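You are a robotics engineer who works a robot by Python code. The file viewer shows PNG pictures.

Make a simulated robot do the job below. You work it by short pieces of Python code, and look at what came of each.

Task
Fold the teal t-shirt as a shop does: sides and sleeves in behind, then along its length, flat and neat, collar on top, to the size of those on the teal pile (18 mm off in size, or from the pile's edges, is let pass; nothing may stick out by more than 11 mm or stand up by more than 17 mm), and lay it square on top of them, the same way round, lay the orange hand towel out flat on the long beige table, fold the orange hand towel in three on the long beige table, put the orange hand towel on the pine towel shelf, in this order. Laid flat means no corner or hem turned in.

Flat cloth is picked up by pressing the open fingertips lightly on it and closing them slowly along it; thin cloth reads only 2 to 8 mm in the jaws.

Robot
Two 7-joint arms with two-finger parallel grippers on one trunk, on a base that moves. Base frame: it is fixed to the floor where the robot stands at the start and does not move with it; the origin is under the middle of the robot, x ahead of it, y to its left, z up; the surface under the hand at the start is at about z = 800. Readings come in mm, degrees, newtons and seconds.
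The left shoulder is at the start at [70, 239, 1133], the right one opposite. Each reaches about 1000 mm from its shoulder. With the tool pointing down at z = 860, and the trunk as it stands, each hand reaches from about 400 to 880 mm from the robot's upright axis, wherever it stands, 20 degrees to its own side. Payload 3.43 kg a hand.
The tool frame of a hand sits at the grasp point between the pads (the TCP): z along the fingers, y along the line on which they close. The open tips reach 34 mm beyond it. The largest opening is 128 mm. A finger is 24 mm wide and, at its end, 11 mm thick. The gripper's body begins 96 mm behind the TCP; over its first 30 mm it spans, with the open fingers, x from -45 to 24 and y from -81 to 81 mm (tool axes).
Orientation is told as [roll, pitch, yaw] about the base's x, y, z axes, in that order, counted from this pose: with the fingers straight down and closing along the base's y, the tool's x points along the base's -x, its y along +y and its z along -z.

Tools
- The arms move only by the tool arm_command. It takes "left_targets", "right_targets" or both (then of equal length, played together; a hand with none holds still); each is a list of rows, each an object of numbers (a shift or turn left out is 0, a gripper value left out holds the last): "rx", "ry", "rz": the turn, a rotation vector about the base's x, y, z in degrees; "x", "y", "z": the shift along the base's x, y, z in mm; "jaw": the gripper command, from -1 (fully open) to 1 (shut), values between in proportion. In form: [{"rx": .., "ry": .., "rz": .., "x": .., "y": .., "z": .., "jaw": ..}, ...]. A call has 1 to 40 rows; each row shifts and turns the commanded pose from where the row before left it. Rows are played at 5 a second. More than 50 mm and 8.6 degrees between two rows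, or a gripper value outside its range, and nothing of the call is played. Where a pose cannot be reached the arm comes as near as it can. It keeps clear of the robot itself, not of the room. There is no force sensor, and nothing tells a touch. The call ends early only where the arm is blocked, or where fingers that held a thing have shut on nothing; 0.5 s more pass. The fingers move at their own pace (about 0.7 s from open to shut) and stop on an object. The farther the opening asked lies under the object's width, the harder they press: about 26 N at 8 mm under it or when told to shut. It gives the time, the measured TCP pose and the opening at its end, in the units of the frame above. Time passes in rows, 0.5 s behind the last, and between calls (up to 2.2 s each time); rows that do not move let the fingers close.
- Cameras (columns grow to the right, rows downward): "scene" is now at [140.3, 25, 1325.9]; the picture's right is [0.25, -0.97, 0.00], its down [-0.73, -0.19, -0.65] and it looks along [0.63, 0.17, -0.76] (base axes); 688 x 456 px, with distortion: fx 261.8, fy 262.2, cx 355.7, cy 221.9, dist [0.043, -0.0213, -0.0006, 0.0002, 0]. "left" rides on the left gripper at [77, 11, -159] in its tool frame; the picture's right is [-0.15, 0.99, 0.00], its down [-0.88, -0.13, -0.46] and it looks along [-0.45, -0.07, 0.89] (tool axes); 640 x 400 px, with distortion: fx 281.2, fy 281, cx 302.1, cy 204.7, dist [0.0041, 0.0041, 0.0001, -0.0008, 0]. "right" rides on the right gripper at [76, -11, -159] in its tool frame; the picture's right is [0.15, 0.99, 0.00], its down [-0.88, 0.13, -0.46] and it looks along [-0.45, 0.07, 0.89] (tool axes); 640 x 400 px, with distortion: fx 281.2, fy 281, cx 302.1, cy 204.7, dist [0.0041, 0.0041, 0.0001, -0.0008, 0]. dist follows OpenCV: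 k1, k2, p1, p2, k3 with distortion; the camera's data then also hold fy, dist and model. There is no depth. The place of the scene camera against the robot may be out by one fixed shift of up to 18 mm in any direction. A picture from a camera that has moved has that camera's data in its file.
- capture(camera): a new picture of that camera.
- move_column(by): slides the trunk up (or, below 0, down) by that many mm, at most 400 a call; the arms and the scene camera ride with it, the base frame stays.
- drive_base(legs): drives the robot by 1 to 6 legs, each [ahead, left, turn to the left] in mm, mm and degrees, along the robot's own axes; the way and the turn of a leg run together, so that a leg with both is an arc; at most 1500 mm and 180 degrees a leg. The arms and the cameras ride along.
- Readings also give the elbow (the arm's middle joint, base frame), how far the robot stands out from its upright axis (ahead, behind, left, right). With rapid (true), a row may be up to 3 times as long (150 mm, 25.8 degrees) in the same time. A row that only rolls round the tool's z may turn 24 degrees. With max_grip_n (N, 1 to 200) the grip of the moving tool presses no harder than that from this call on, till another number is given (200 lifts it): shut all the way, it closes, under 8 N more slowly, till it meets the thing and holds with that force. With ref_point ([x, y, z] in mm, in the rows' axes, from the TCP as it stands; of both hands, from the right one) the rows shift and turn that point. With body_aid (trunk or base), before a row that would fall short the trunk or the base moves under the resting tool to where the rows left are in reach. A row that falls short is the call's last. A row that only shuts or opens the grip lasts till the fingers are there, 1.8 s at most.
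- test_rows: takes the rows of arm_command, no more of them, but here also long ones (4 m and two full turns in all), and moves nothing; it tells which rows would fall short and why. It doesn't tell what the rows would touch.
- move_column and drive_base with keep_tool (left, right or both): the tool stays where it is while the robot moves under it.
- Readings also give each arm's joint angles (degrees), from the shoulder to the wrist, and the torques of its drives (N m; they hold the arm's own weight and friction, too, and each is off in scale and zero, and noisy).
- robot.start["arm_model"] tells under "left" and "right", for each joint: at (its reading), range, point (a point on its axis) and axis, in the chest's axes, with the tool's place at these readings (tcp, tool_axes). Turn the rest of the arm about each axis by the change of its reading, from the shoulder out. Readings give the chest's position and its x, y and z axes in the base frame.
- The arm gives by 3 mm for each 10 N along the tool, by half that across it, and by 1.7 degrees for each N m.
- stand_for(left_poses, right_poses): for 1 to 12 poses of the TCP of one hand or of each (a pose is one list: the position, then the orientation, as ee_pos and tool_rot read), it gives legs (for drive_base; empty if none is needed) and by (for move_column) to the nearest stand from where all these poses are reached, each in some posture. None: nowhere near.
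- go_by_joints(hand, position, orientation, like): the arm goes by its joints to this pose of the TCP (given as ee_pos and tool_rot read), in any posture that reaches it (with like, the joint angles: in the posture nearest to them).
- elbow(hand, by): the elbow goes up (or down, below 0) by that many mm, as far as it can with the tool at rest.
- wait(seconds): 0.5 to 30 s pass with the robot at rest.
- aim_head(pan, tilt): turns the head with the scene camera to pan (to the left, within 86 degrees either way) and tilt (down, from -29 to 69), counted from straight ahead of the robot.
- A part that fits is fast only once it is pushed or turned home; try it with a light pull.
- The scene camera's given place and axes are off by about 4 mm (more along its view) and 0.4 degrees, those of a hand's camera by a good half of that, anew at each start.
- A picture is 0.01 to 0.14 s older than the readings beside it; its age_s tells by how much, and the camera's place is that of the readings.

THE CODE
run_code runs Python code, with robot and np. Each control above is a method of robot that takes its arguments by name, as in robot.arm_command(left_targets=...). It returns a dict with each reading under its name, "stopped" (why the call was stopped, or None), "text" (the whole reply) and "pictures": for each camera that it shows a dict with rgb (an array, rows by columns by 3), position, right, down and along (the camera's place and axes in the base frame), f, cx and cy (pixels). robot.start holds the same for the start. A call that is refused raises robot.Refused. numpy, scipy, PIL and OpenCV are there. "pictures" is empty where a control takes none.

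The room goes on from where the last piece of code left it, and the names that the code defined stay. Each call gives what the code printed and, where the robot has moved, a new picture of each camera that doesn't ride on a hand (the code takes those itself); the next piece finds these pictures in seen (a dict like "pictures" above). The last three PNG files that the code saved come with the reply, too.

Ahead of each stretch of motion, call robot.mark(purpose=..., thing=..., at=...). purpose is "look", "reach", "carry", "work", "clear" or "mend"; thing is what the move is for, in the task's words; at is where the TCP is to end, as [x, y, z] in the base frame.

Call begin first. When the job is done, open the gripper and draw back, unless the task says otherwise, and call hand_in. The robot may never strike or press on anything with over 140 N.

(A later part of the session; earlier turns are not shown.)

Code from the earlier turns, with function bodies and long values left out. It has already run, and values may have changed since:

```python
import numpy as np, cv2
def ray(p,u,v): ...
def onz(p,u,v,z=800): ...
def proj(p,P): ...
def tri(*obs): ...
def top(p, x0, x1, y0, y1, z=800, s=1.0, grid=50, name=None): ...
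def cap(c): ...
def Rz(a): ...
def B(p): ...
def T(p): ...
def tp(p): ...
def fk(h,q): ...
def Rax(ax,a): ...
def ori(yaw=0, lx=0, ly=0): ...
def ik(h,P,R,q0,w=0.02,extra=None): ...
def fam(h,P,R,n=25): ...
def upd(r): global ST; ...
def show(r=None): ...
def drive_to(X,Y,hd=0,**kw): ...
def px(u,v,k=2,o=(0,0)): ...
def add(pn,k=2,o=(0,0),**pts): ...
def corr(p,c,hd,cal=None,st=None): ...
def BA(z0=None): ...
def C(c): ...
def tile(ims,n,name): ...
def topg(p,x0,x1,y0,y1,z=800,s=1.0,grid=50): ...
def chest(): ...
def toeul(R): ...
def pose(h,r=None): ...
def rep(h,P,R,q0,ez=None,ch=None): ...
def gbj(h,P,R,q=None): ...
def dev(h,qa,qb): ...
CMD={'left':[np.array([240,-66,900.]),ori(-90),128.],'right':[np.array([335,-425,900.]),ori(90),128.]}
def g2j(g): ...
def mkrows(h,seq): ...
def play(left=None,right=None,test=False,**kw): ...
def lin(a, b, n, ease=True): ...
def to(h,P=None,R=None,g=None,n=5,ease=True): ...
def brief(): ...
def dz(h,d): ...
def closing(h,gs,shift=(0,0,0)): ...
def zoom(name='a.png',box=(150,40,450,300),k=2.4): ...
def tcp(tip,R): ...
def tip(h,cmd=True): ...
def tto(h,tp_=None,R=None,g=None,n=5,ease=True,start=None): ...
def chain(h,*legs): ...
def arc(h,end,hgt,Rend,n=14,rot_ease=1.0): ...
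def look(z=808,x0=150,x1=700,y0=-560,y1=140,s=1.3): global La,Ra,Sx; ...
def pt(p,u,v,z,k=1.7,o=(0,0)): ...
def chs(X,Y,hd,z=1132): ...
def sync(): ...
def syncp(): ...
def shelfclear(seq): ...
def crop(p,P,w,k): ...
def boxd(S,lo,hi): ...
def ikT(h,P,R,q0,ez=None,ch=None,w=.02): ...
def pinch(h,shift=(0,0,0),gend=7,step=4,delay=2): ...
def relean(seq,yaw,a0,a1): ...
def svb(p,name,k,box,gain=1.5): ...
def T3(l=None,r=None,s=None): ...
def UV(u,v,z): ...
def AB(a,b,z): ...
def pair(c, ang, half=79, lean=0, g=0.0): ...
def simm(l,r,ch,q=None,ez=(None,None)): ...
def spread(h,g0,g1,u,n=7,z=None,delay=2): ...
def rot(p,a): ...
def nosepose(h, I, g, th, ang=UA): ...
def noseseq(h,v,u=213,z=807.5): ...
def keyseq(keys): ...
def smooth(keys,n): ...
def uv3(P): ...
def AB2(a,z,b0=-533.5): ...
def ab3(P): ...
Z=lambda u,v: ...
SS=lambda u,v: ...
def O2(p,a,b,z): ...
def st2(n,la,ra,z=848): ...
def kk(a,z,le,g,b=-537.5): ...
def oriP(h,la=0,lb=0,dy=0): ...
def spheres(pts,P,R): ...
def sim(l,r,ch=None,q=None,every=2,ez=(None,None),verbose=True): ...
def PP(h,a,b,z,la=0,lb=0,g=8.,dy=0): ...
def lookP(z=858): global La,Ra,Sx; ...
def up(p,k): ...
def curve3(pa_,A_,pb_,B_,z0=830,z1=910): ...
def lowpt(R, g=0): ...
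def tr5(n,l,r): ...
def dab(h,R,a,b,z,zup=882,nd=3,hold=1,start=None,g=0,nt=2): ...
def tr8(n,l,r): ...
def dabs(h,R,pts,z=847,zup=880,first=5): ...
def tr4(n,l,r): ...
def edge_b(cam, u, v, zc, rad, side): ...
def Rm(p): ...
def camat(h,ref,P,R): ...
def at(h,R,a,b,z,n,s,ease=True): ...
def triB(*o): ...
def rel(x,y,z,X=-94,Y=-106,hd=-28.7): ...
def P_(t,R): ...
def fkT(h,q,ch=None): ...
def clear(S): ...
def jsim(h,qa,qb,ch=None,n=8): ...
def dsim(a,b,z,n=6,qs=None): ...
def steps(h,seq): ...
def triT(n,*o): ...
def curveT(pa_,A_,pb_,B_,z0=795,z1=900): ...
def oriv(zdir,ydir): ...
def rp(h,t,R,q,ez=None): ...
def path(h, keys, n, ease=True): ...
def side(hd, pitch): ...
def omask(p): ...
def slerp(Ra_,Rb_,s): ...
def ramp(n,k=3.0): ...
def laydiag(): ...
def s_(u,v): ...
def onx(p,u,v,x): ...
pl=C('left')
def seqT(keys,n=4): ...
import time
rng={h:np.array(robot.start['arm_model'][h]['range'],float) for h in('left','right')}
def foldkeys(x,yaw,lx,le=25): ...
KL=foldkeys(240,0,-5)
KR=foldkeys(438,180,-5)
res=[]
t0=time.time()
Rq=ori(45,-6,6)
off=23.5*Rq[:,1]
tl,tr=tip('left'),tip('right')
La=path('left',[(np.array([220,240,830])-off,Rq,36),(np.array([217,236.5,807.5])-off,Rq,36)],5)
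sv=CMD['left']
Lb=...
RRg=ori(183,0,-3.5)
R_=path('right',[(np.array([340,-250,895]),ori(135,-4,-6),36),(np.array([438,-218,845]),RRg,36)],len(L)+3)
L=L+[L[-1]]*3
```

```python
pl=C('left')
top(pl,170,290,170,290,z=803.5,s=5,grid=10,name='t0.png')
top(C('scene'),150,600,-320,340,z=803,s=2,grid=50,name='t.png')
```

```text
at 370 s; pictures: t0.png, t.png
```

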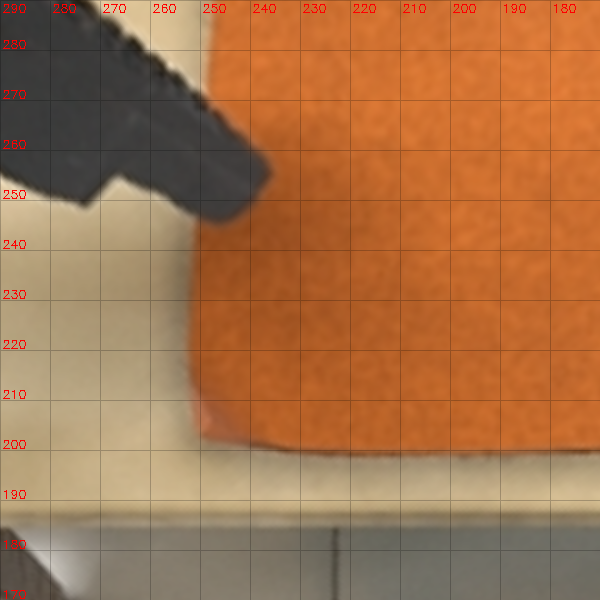

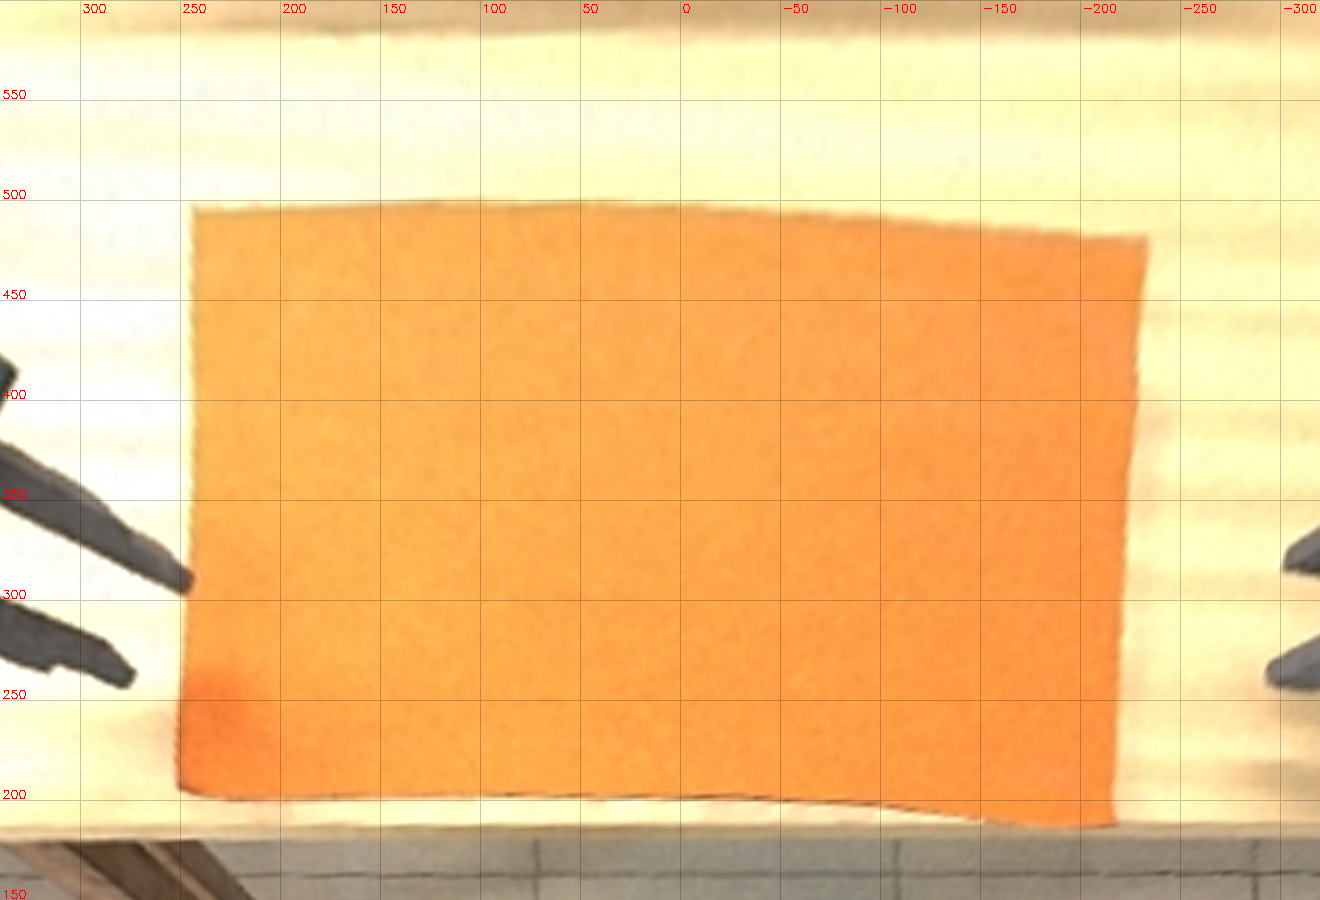

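```python
r=play(L,R_); brief()
pl=C('left'); pr=C('right')
top(pl,170,290,170,290,z=803.5,s=5,grid=10,name='t0.png')
top(pr,370,520,-280,-150,z=803.5,s=5,grid=10,name='t1.png')
svb(C('scene'),'s0.png',5,(240,240,500,390),0.95)
```

```text
left [218.3 232.2 887.1] d [-0.5  0.1  0. ] rot err [-0.1  0.1  0.2] gap 35.6 elb [ 201.  576. 1234.] q [  90.   48. -118.  141.   60.  -68.  145.] tq [17.89, -0.56, 5.63, 2.7, -0.11, 0.09, -0.12]
right [ 438.2 -219.6  878.7] d [ 0.2  0.4 -0.2] rot err [-0.1  0.3  0.1] gap 35.6 elb [ 194. -471. 1118.] q [  65.   43.  -73.   96.   74.  -89. -133.] tq [23.44, 4.37, 8.11, 1.86, -0.1, -0.23, -0.07]
t 373.5 chest [-176.4   40.9 1248.1]
at 374 s; pictures: scene, t0.png, t1.png, s0.png
```

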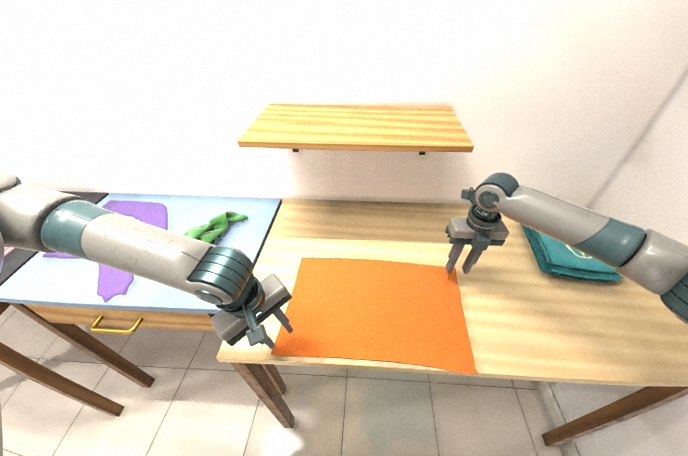

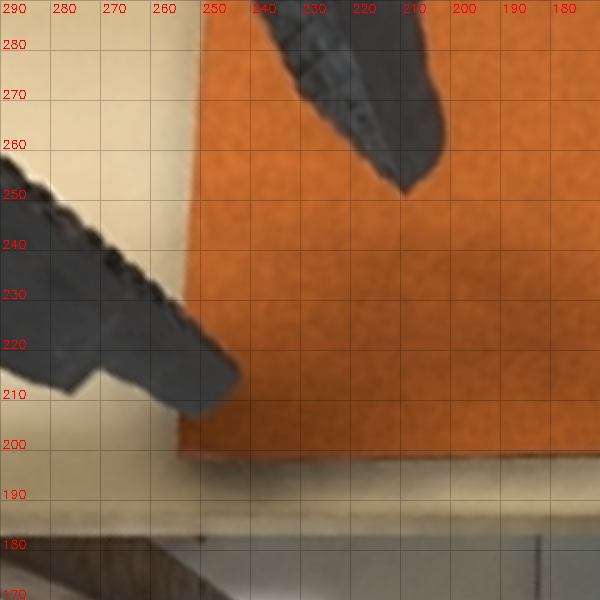

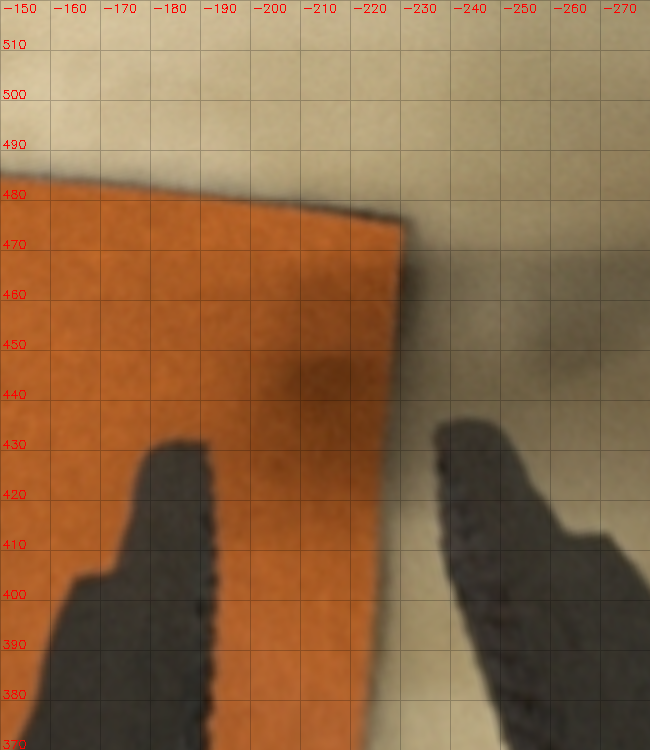

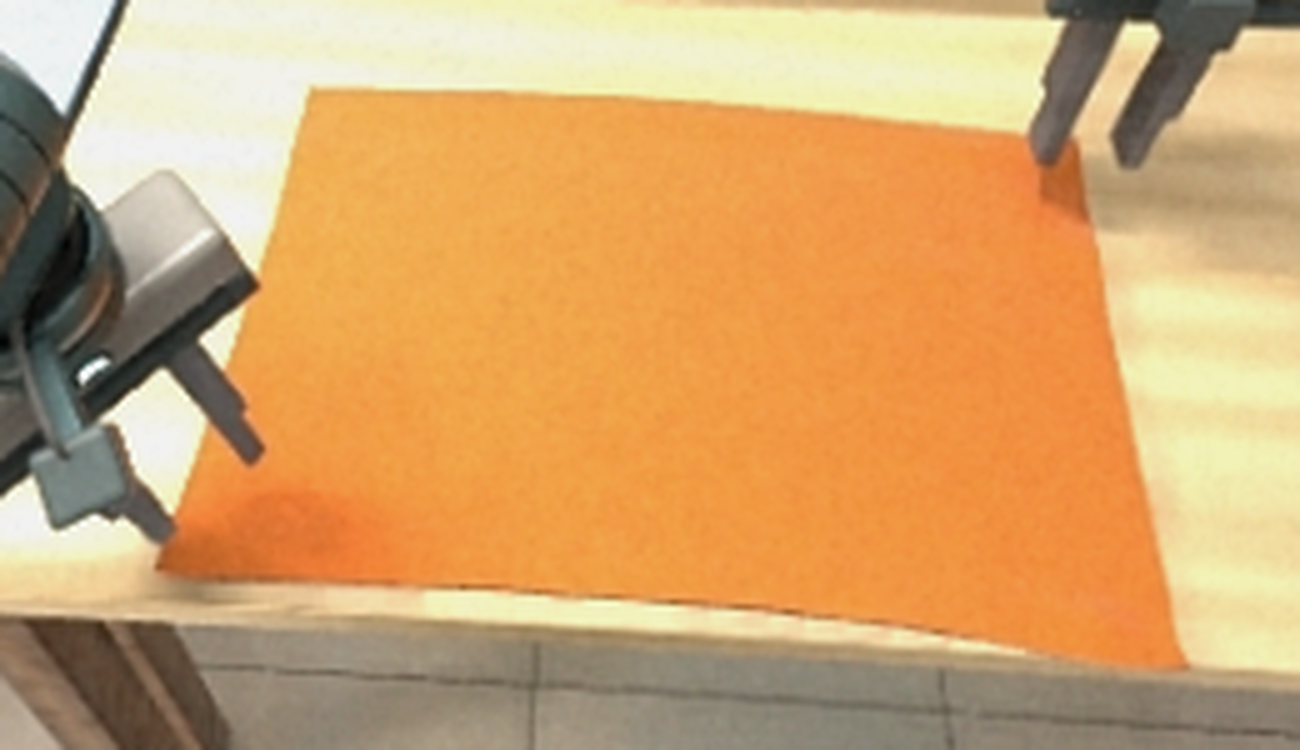

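```python
RLg=ori(-3,0,-3.5); RRg=ori(176.5,0,-3.5)
robot.mark(purpose='reach',thing='orange hand towel',at=B(tcp([231,-207,801.2],RLg)).tolist())
L=path('left',[(np.array([250,30,885]),ori(20,-3,2),36),(np.array([231,-207,843]),RLg,36)],15)
R_=tto('right',np.array([433,-218,843]),RRg,36,n=15)
print(steps('left',L)); q=sim(L,R_,every=3)
r=play(L,R_,test=True)
```

```text
(np.float64(35.6), np.float64(4.4))
0  l q[91, 46, -118, 140, 61, -68, 144] e0 el[214, 563, 1237] r q[65, 43, -73, 96, 74, -89, -133] e0 el[197, -471, 1115] rw/bw/shelf/arms/table [265, 265, 75, 356, 149]
3  l q[93, 29, -114, 134, 70, -70, 140] e0 el[280, 462, 1255] r q[65, 43, -73, 96, 74, -89, -132] e0 el[196, -472, 1115] rw/bw/shelf/arms/table [264, 266, 76, 261, 149]
6  l q[93, 14, -110, 123, 78, -71, 131] e0 el[316, 348, 1262] r q[65, 43, -72, 96, 74, -89, -130] e0 el[195, -472, 1114] rw/bw/shelf/arms/table [264, 267, 77, 168, 148]
9  l q[92, -1, -108, 108, 84, -74, 120] e0 el[320, 238, 1250] r q[65, 43, -72, 97, 74, -89, -128] e0 el[195, -473, 1113] rw/bw/shelf/arms/table [263, 269, 78, 108, 148]
12  l q[88, -16, -107, 90, 88, -76, 106] e0 el[295, 132, 1222] r q[64, 43, -72, 97, 74, -89, -127] e0 el[194, -473, 1113] rw/bw/shelf/arms/table [263, 270, 79, 98, 147]
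14  l q[86, -21, -108, 83, 89, -77, 101] e0 el[279, 97, 1210] r q[64, 43, -72, 97, 74, -89, -126] e0 el[194, -473, 1112] rw/bw/shelf/arms/table [263, 270, 80, 75, 147]
every row is in reach
at 374 s; pictures: scene
```

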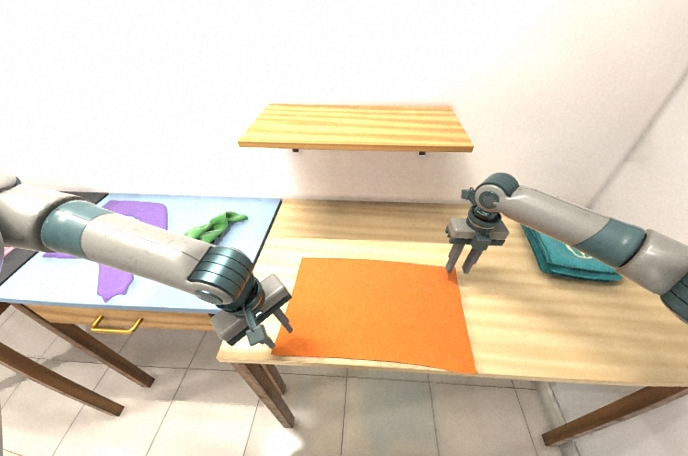

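```python
r=play(L,R_); brief()
pl=C('left'); pr=C('right')
top(pl,170,300,-270,-150,z=803.5,s=5,grid=10,name='t0.png')
top(pr,370,520,-280,-150,z=803.5,s=5,grid=10,name='t1.png')
```

```text
left [ 230.4 -209.1  876.6] d [-0.6  0.  -0.3] rot err [-0.1  0.1  0.3] gap 35.6 elb [ 277.   98. 1215.] q [  87.  -21. -108.   83.   90.  -76.  102.] tq [21.56, -1.96, 7.89, -0.21, -0.07, -0.09, 0.01]
right [ 432.9 -221.4  876.2] d [-0.1 -1.3 -0.7] rot err [ 0.3  0.1 -0. ] gap 35.6 elb [ 190. -475. 1117.] q [  65.   44.  -73.   98.   75.  -88. -126.] tq [22.32, 4.42, 8.62, 1.95, 0.02, -0.07, -0.02]
t 377.1 chest [-176.2   38.2 1247. ]
at 377 s; pictures: scene, t0.png, t1.png
```

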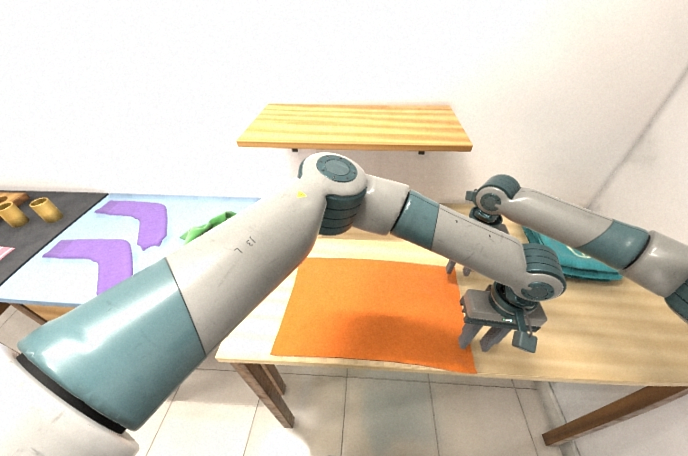

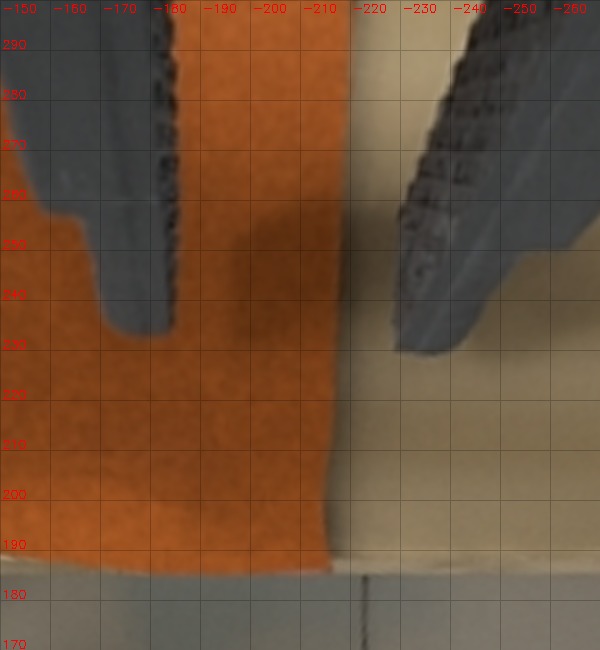

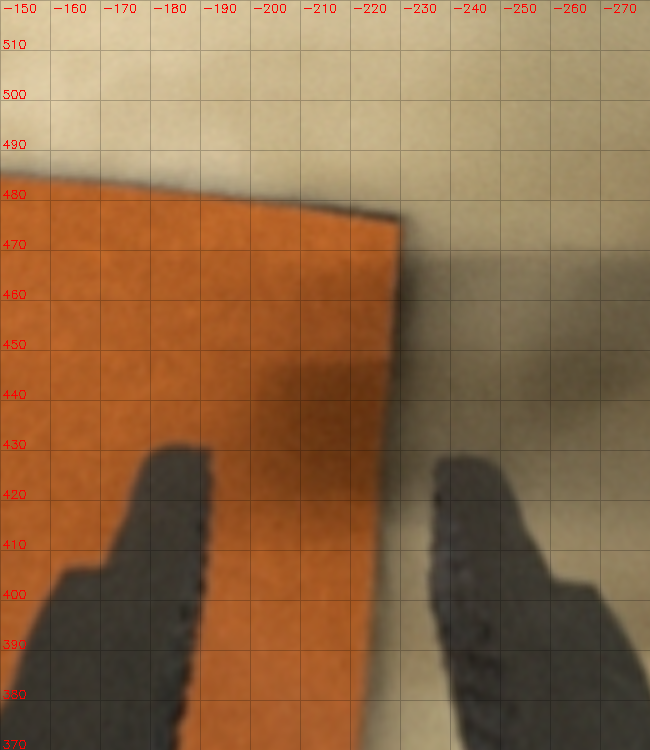

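```python
cl=np.array([231,-208.3,801.2]); cr=np.array([433,-216.5,801.4])
r=play(chain('left',dict(tp_=cl+[0,0,7],n=3),dict(tp_=cl,n=2)),chain('right',dict(tp_=cr+[0,0,7],n=3),dict(tp_=cr,n=2))); brief()
ui=np.array([0.055,0.998,0])
r=play(pinch('left',shift=ui,gend=5,step=5),pinch('right',shift=ui,gend=5,step=5)); brief()
pl=C('left'); pr=C('right')
svb(pl,'l.png',5,(220,100,400,230),1.5)
svb(pr,'r.png',5,(220,100,400,230),1.5)
svb(C('scene'),'s0.png',5,(380,230,560,390),0.95)
```

```text
left [ 231.  -211.   836.2] d [-0.  -0.6  1.1] rot err [ 0.   0.  -0.1] gap 36.0 elb [ 271.   96. 1177.] q [  81.  -21. -109.   80.   85.  -76.  100.] tq [19.55, -3.24, 6.29, 0.76, 0.05, -0.03, -0.08]
right [ 432.7 -219.4  836.4] d [-0.3 -0.9  1.1] rot err [ 0.3 -0.  -0. ] gap 35.6 elb [ 187. -468. 1100.] q [  62.   43.  -74.   95.   72.  -85. -127.] tq [20.88, 4.31, 7.45, 2.02, -0.05, -0.03, -0.08]
t 378.4 chest [-176.7   38.3 1249.7]
STOPPED stopped in row 5 (left hand): the held thing left the tool; the commanded pose is now the measured one
left [ 231.  -196.9  836.9] d [-0.9 -2.1  1.8] rot err [ 0.2  0.  -0.1] gap 20.5 elb [ 277.  108. 1178.] q [  81.  -19. -109.   83.   84.  -76.  101.] tq [21.39, -3.27, 7.19, 0.78, 0.05, -0.18, 0.01]
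right [ 433.6 -204.6  837. ] d [-0.3 -1.6  1.7] rot err [0.2 0.1 0.1] gap 20.1 elb [ 194. -459. 1098.] q [  62.   41.  -74.   95.   71.  -85. -126.] tq [21.97, 4.58, 7.59, 2.72, 0.06, -0.04, 0.02]
t 380.4 chest [-176.5   38.3 1249.4]
at 380 s; pictures: scene, l.png, r.png, s0.png
```

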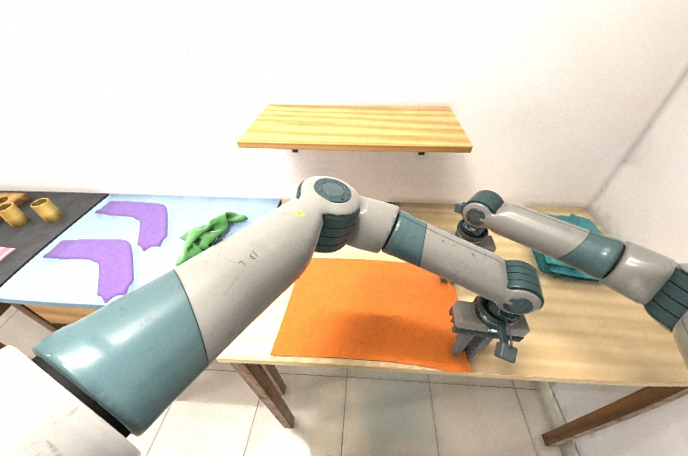

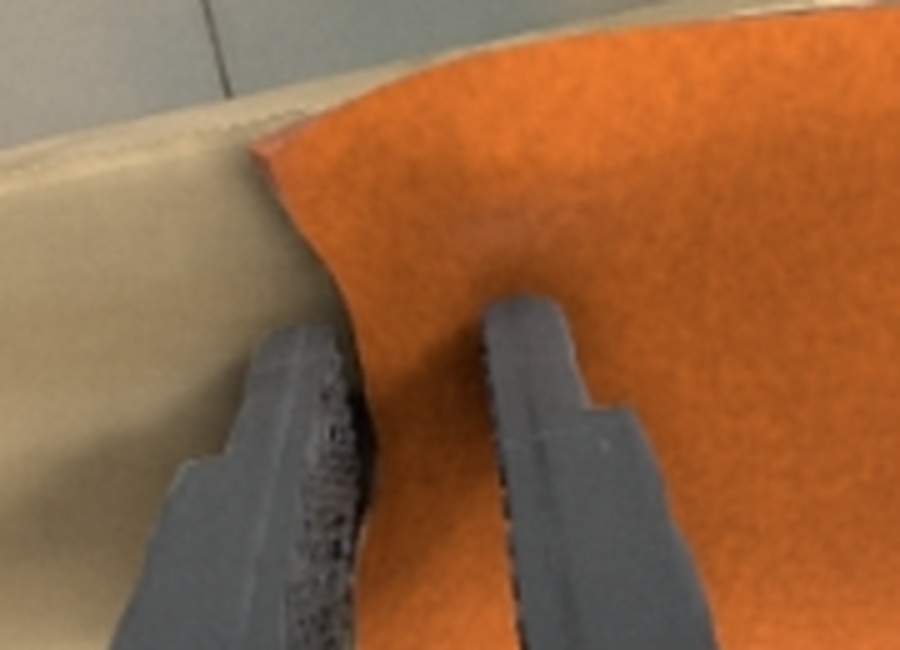

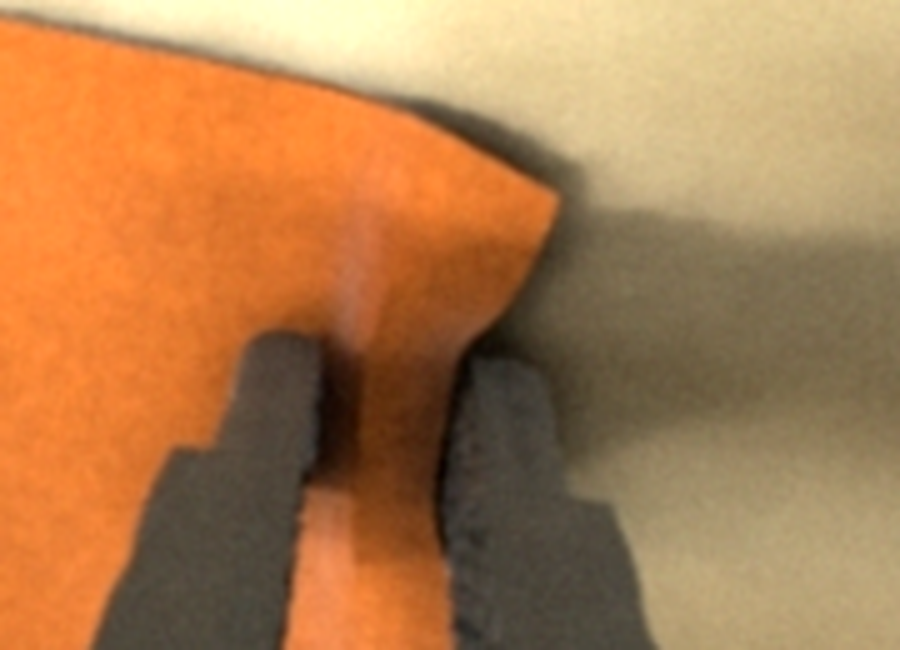

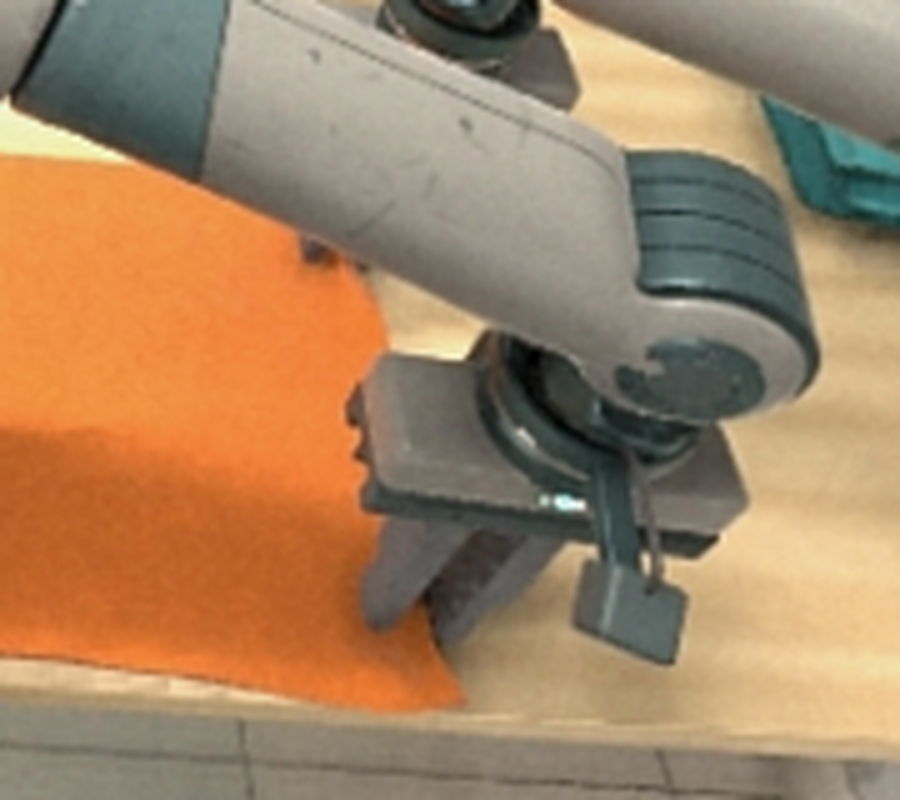

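```python
sync()
for h in('left','right'): CMD[h][2]=20.5
print(tip('left'),tip('right'))
def fin(h):
    P,R,g=CMD[h]
    return [(P+[0,0,-1.4],R,20.5),(P+[0,0.5,-1.4],R,15.),(P+[0,1.5,-1.4],R,0.),(P+[0,2.5,-1.4],R,0.),(P+[0,2.55,-1.4],R,0.)]
r=play(fin('left'),fin('right')); brief()
pl=C('left'); pr=C('right')
svb(pl,'l.png',5,(220,100,400,230),1.5)
svb(pr,'r.png',5,(220,100,400,230),1.5)
```

```text
[ 230.98735498 -194.71162872  802.97107569] [ 433.56018011 -202.39841365  803.07133407]
left [ 231.  -195.4  837.3] d [ 0.  -1.   1.8] rot err [-0.3 -0.1 -0.1] gap 3.0 elb [ 277.  110. 1178.] q [  81.  -19. -109.   83.   84.  -76.  102.] tq [20.1, -2.14, 5.9, 1.44, 0.29, -0.19, -0.05]
right [ 434.2 -203.1  837. ] d [ 0.6 -1.1  1.4] rot err [ 0.2  0.1 -0. ] gap 6.3 elb [ 194. -458. 1097.] q [  62.   41.  -74.   95.   72.  -85. -126.] tq [20.73, 3.21, 6.49, 2.49, 0.07, 0.05, 0.01]
t 386.5 chest [-176.9   38.4 1249.5]
at 387 s; pictures: scene, l.png, r.png
```

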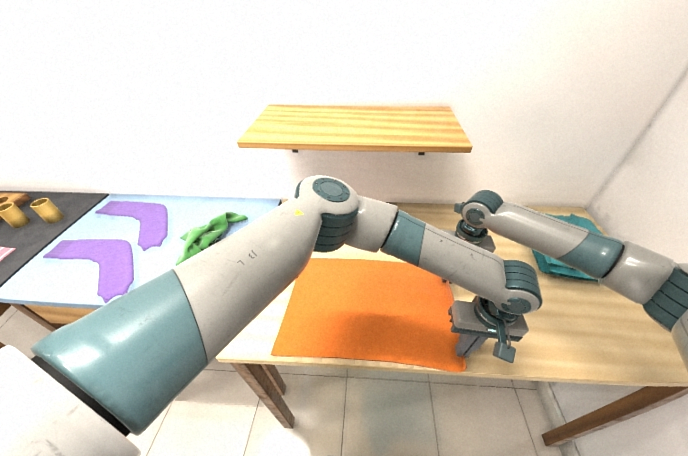

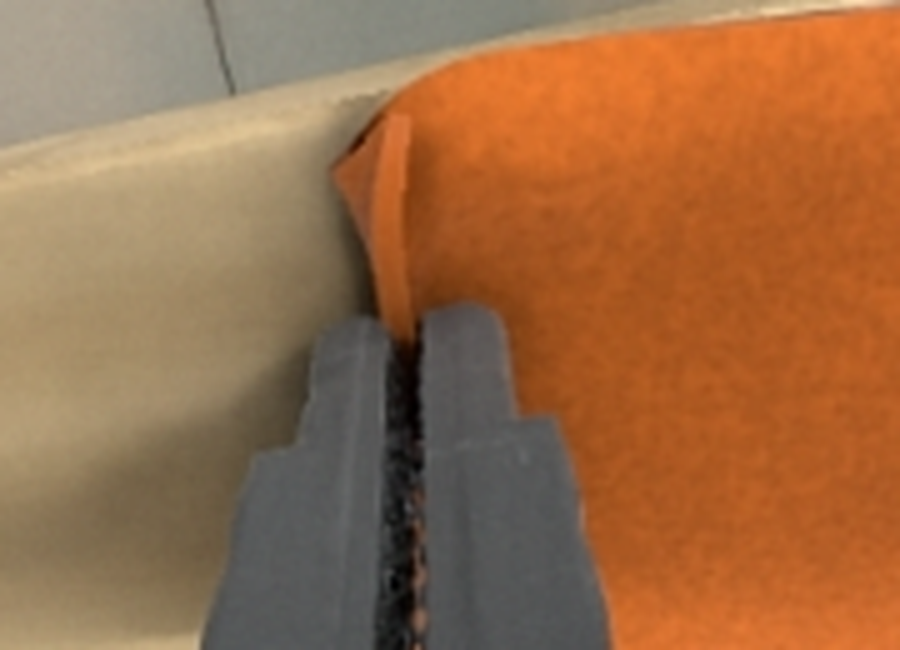

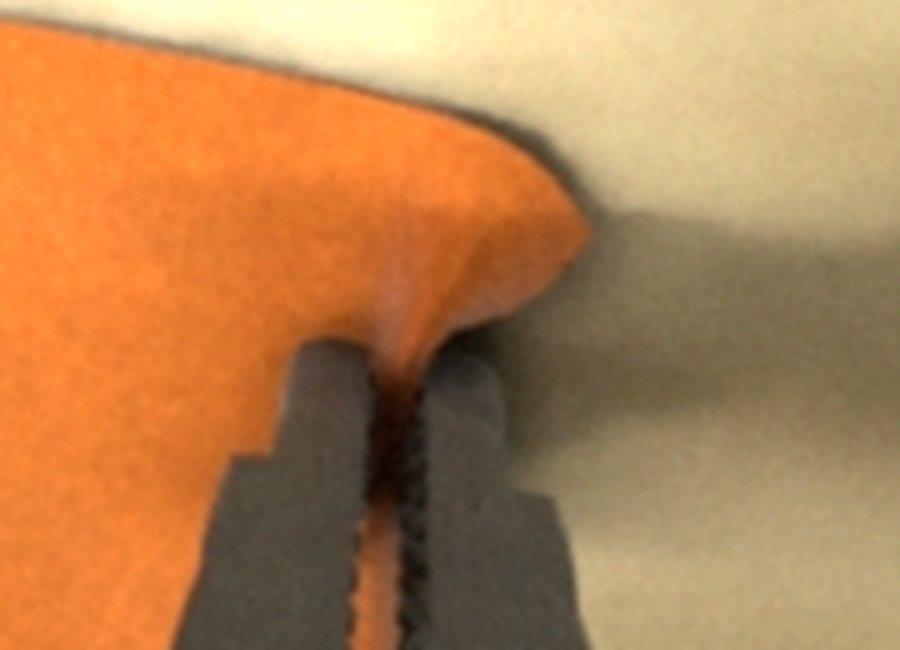

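```python
RLe=ori(-3,-3,26); RRe=ori(177,-4,22)
L=arc('left',[248,50,824],86,RLe,n=17); R_=arc('right',[450,33,824],86,RRe,n=17)
print(steps('left',L),steps('right',R_)); q=sim(L,R_,every=2)
r=play(L,R_,test=True)
```

```text
(np.float64(29.3), np.float64(2.2)) (np.float64(28.1), np.float64(1.9))
0  l q[82, -18, -109, 85, 84, -76, 102] e0 el[284, 114, 1182] r q[63, 41, -75, 95, 71, -87, -125] e0 el[201, -458, 1098] rw/bw/shelf/arms/table [277, 270, 89, 77, 116]
2  l q[84, -14, -107, 91, 83, -75, 104] e0 el[295, 138, 1197] r q[66, 39, -75, 97, 71, -91, -122] e0 el[213, -450, 1110] rw/bw/shelf/arms/table [284, 270, 78, 84, 143]
4  l q[86, -8, -104, 100, 82, -74, 107] e0 el[309, 180, 1215] r q[69, 36, -76, 98, 71, -96, -117] e0 el[234, -427, 1122] rw/bw/shelf/arms/table [304, 270, 66, 96, 170]
6  l q[88, 0, -103, 110, 79, -72, 109] e0 el[319, 244, 1228] r q[72, 29, -77, 97, 70, -101, -112] e0 el[262, -384, 1133] rw/bw/shelf/arms/table [342, 269, 43, 104, 190]
8  l q[88, 10, -103, 120, 76, -69, 109] e0 el[318, 321, 1230] r q[74, 21, -79, 93, 69, -105, -108] e0 el[287, -327, 1139] rw/bw/shelf/arms/table [394, 268, 35, 108, 194]
10  l q[87, 20, -104, 126, 71, -65, 107] e0 el[303, 395, 1217] r q[74, 13, -82, 87, 67, -106, -106] e0 el[300, -267, 1139] rw/bw/shelf/arms/table [448, 266, 43, 109, 180]
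12  l q[83, 28, -106, 129, 65, -60, 103] e0 el[280, 451, 1196] r q[74, 6, -84, 80, 65, -106, -106] e0 el[303, -219, 1131] rw/bw/shelf/arms/table [492, 266, 65, 109, 153]
14  l q[80, 33, -107, 129, 60, -55, 100] e0 el[261, 482, 1174] r q[73, 2, -87, 75, 63, -105, -106] e0 el[300, -188, 1121] rw/bw/shelf/arms/table [520, 266, 81, 108, 122]
16  l q[77, 35, -108, 128, 57, -52, 98] e0 el[249, 494, 1156] r q[71, 0, -89, 71, 61, -105, -106] e0 el[297, -173, 1112] rw/bw/shelf/arms/table [534, 267, 93, 107, 97]
every row is in reach
at 387 s; pictures: scene
```

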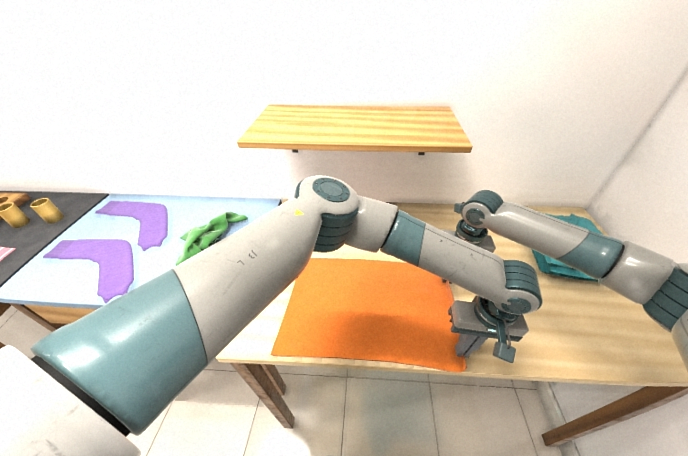

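```python
robot.mark(purpose='work',thing='orange hand towel',at=B(L[-1][0]).tolist())
r=play(L,R_); brief()
ps=C('scene'); pl=C('left'); pr=C('right')
top(ps,150,600,-200,340,z=806,s=2,grid=50,name='t.png')
svb(pl,'l.png',2,(0,0,640,400),1.2)
svb(pr,'r.png',2,(0,0,640,400),1.2)
```

```text
left [247.3  64.7 854.7] d [ 1.  -0.2  0.2] rot err [-0.1  0.1 -0.1] gap 3.0 elb [ 249.  494. 1155.] q [  77.   34. -108.  128.   57.  -52.   99.] tq [20.19, 0.29, 7.13, 3.59, -0.24, 0.42, -0.06]
right [448.7  46.2 855. ] d [ 1.   0.5 -0.4] rot err [-0.2 -0.2 -0.1] gap 6.3 elb [ 302. -174. 1136.] q [  75.    1.  -95.   73.   67. -101. -104.] tq [26.93, -1.54, 7.49, 1.36, -0.3, -0.64, 0.0]
t 391.4 chest [-175.8   42.1 1247.9]
at 391 s; pictures: scene, t.png, l.png, r.png
```

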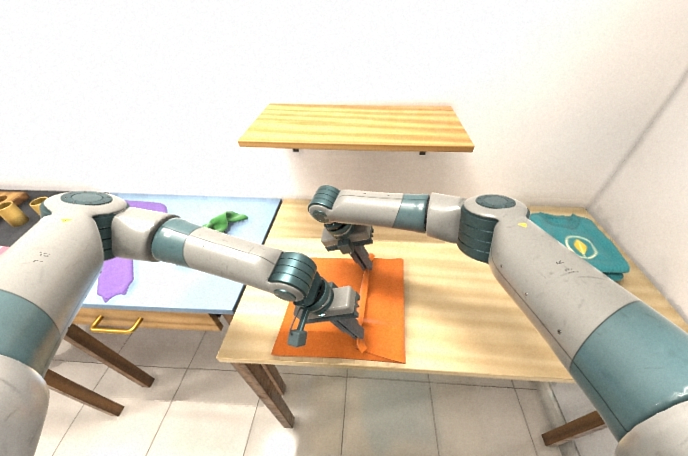

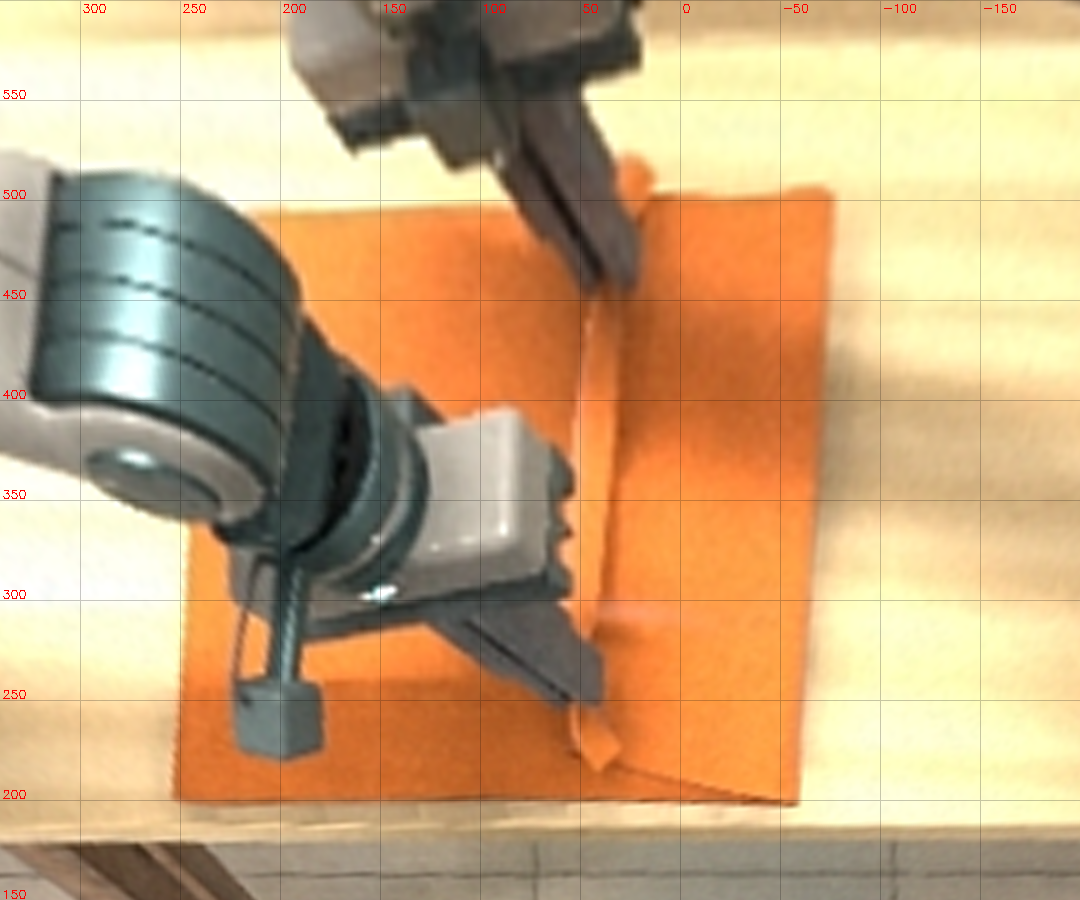

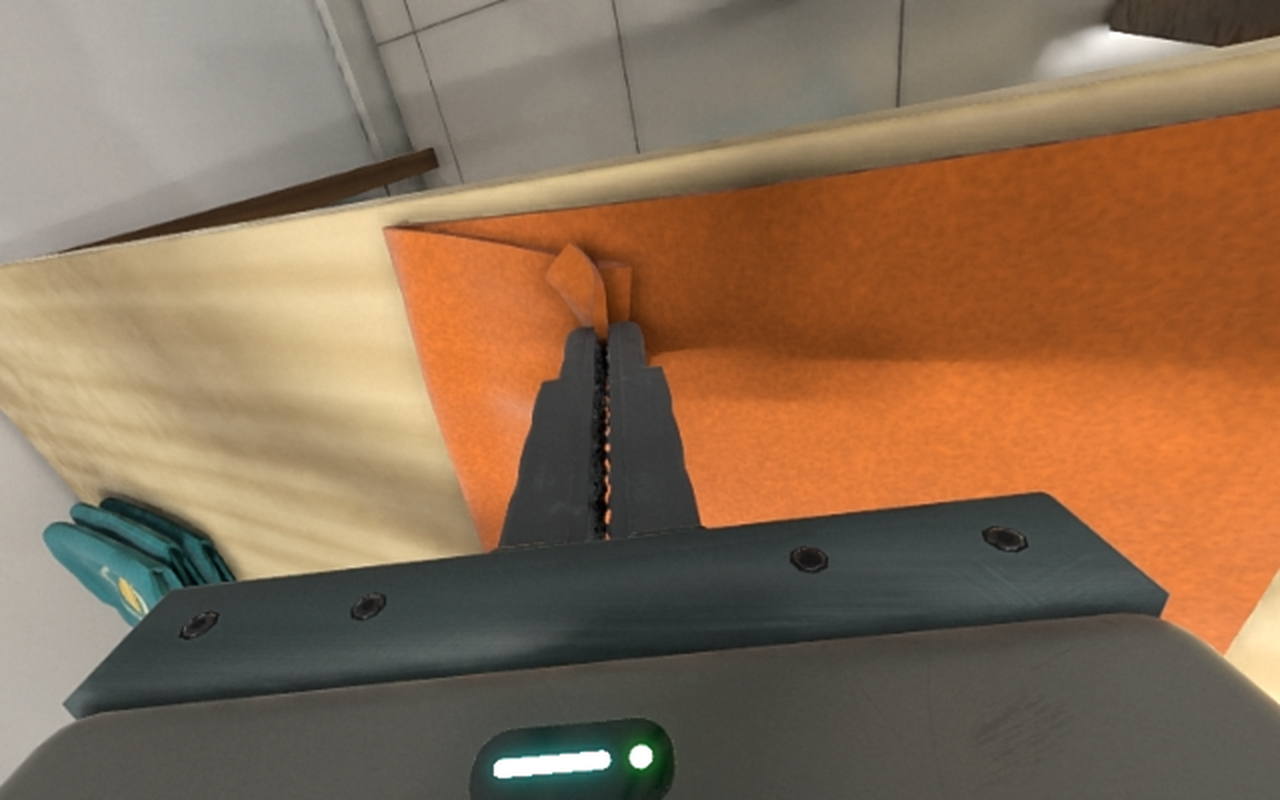

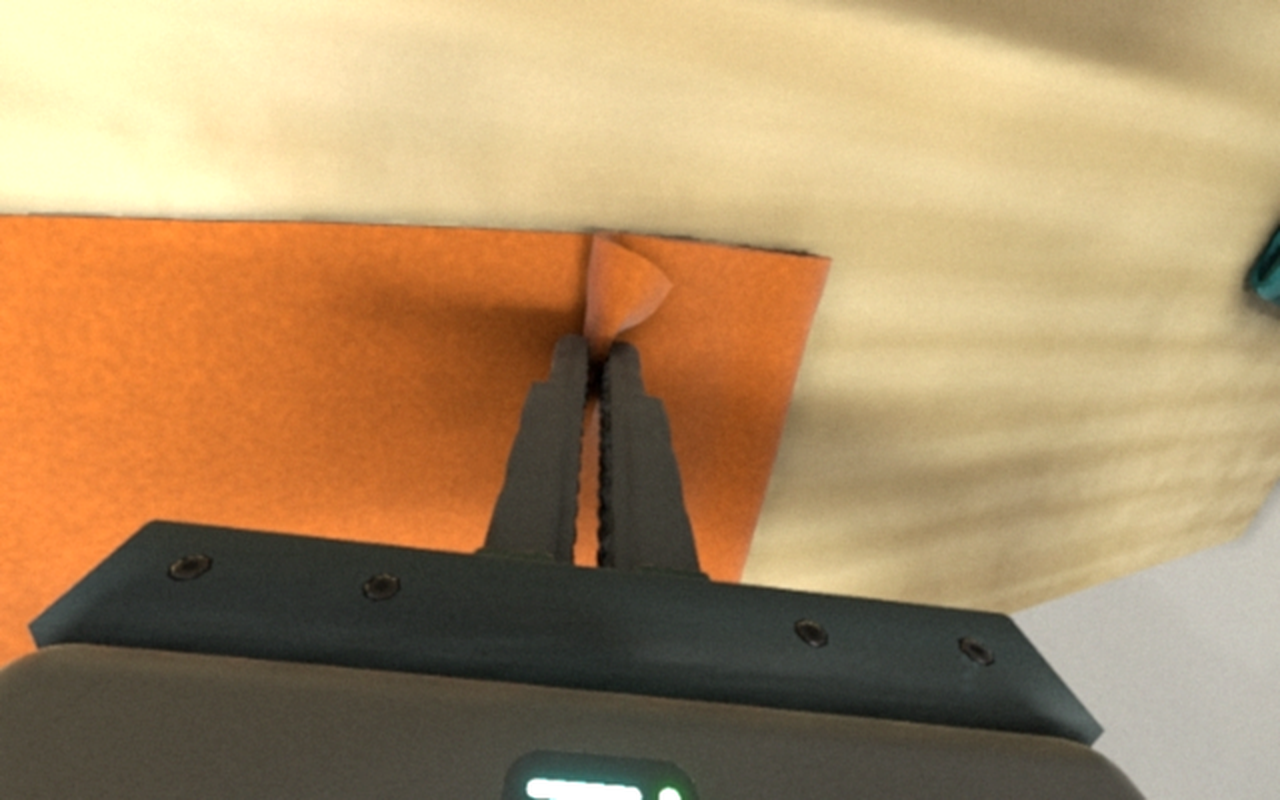

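```python
svb(ps,'s0.png',8,(330,240,420,372),0.85)
svb(pl,'l.png',6,(180,95,350,195),1.5)
svb(pr,'r.png',6,(270,100,430,200),1.5)
a=proj(ps,np.array([[198,-59,806.],[504,-76,806]]));print(a)
triT('near nose',(pl,*px(387,229)),(ps,*a[0]))
triT('far nose',(pr,*px(830,258)),(ps,*a[1]))
```

```text
[[405.18820572 362.95097815]
 [402.45510069 258.60110268]]
near nose [198.8 -59.4 802.5] [[-0.0, 0.5], [-0.0, 0.2]]
far nose [492.6 -72.9 818.1] [[1.5, -0.7], [-0.3, 0.3]]
at 391 s; pictures: s0.png, l.png, r.png
```

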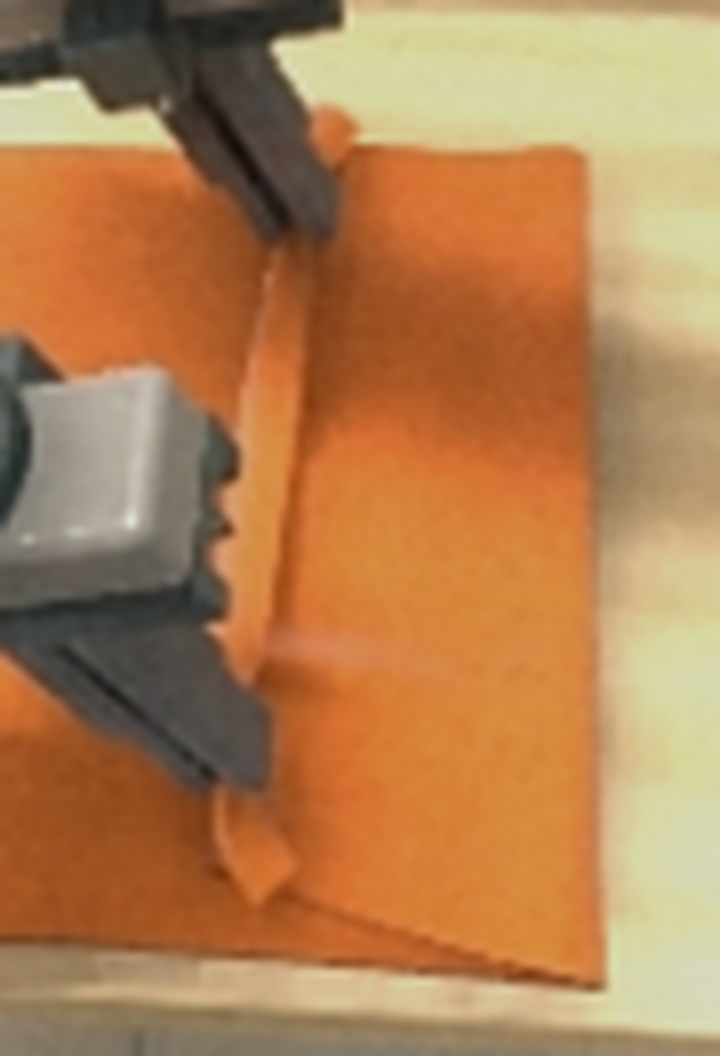

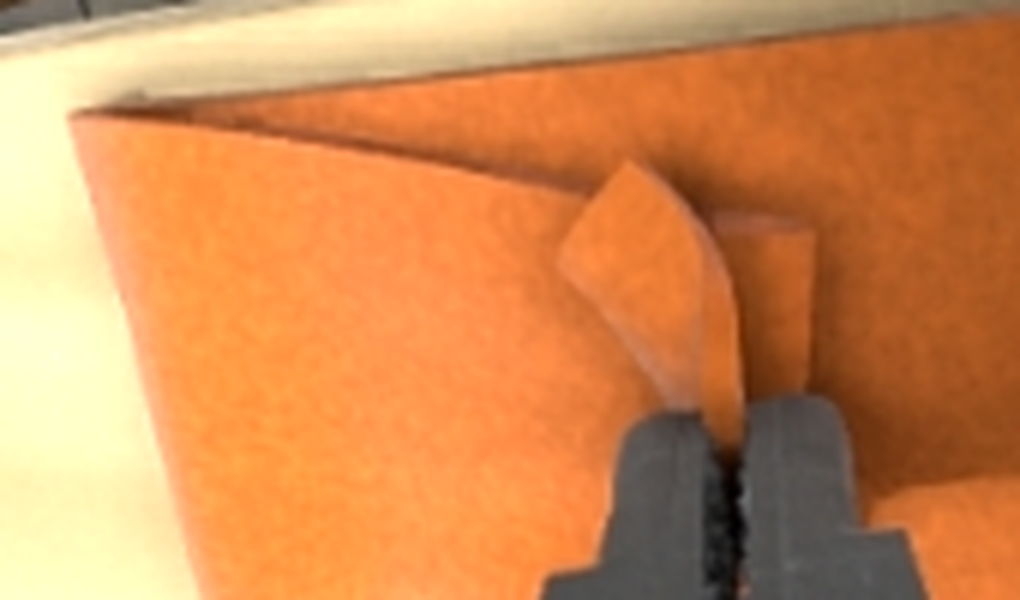

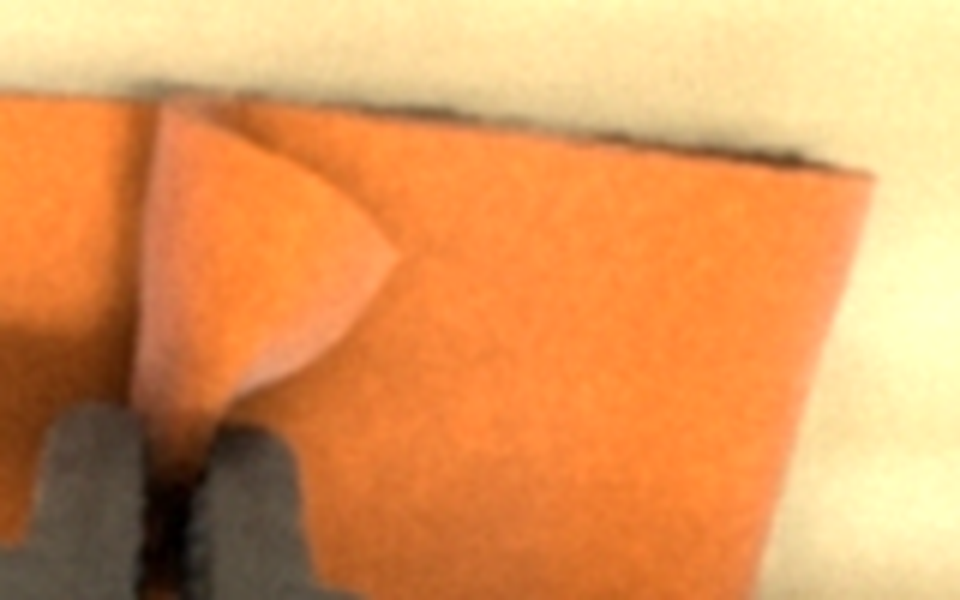

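```python
RLe=ori(-3,-3,36); RRe=ori(177,-4,29)
L=tto('left',np.array([244,73,825]),RLe,n=5); R_=tto('right',np.array([449,56,825]),RRe,n=5)
q=sim(L,R_,every=4)
r=play(L,R_); brief()
ps=C('scene'); pl=C('left'); pr=C('right')
top(ps,150,600,-200,340,z=806,s=2,grid=50,name='t.png')
svb(pl,'l.png',6,(160,95,350,195),1.5)
svb(pr,'r.png',6,(270,100,460,200),1.5)
```

```text
0  l q[76, 36, -108, 128, 56, -50, 98] e0 el[246, 504, 1152] r q[75, 0, -95, 71, 67, -101, -104] e0 el[304, -165, 1134] rw/bw/shelf/arms/table [541, 267, 94, 110, 95]
4  l q[74, 44, -109, 129, 56, -39, 91] e0 el[208, 553, 1146] r q[75, -7, -98, 63, 66, -105, -106] e0 el[297, -115, 1135] rw/bw/shelf/arms/table [557, 267, 102, 112, 78]
left [243.1  92.7 852.4] d [ 0.8 -0.3 -0.1] rot err [-0.3 -0.2 -0. ] gap 3.0 elb [ 206.  552. 1147.] q [  74.   44. -109.  129.   55.  -39.   92.] tq [18.47, 2.07, 6.13, 4.68, 0.08, 0.7, -0.07]
right [448.   72.3 854.3] d [ 1.2 -0.2 -0.4] rot err [-0.1 -0.   0. ] gap 6.3 elb [ 295. -117. 1137.] q [  75.   -7.  -98.   63.   66. -105. -106.] tq [27.43, -2.8, 6.56, 0.76, -0.59, -0.63, 0.01]
t 393.0 chest [-176.    42.7 1248.6]
at 393 s; pictures: scene, t.png, l.png, r.png
```

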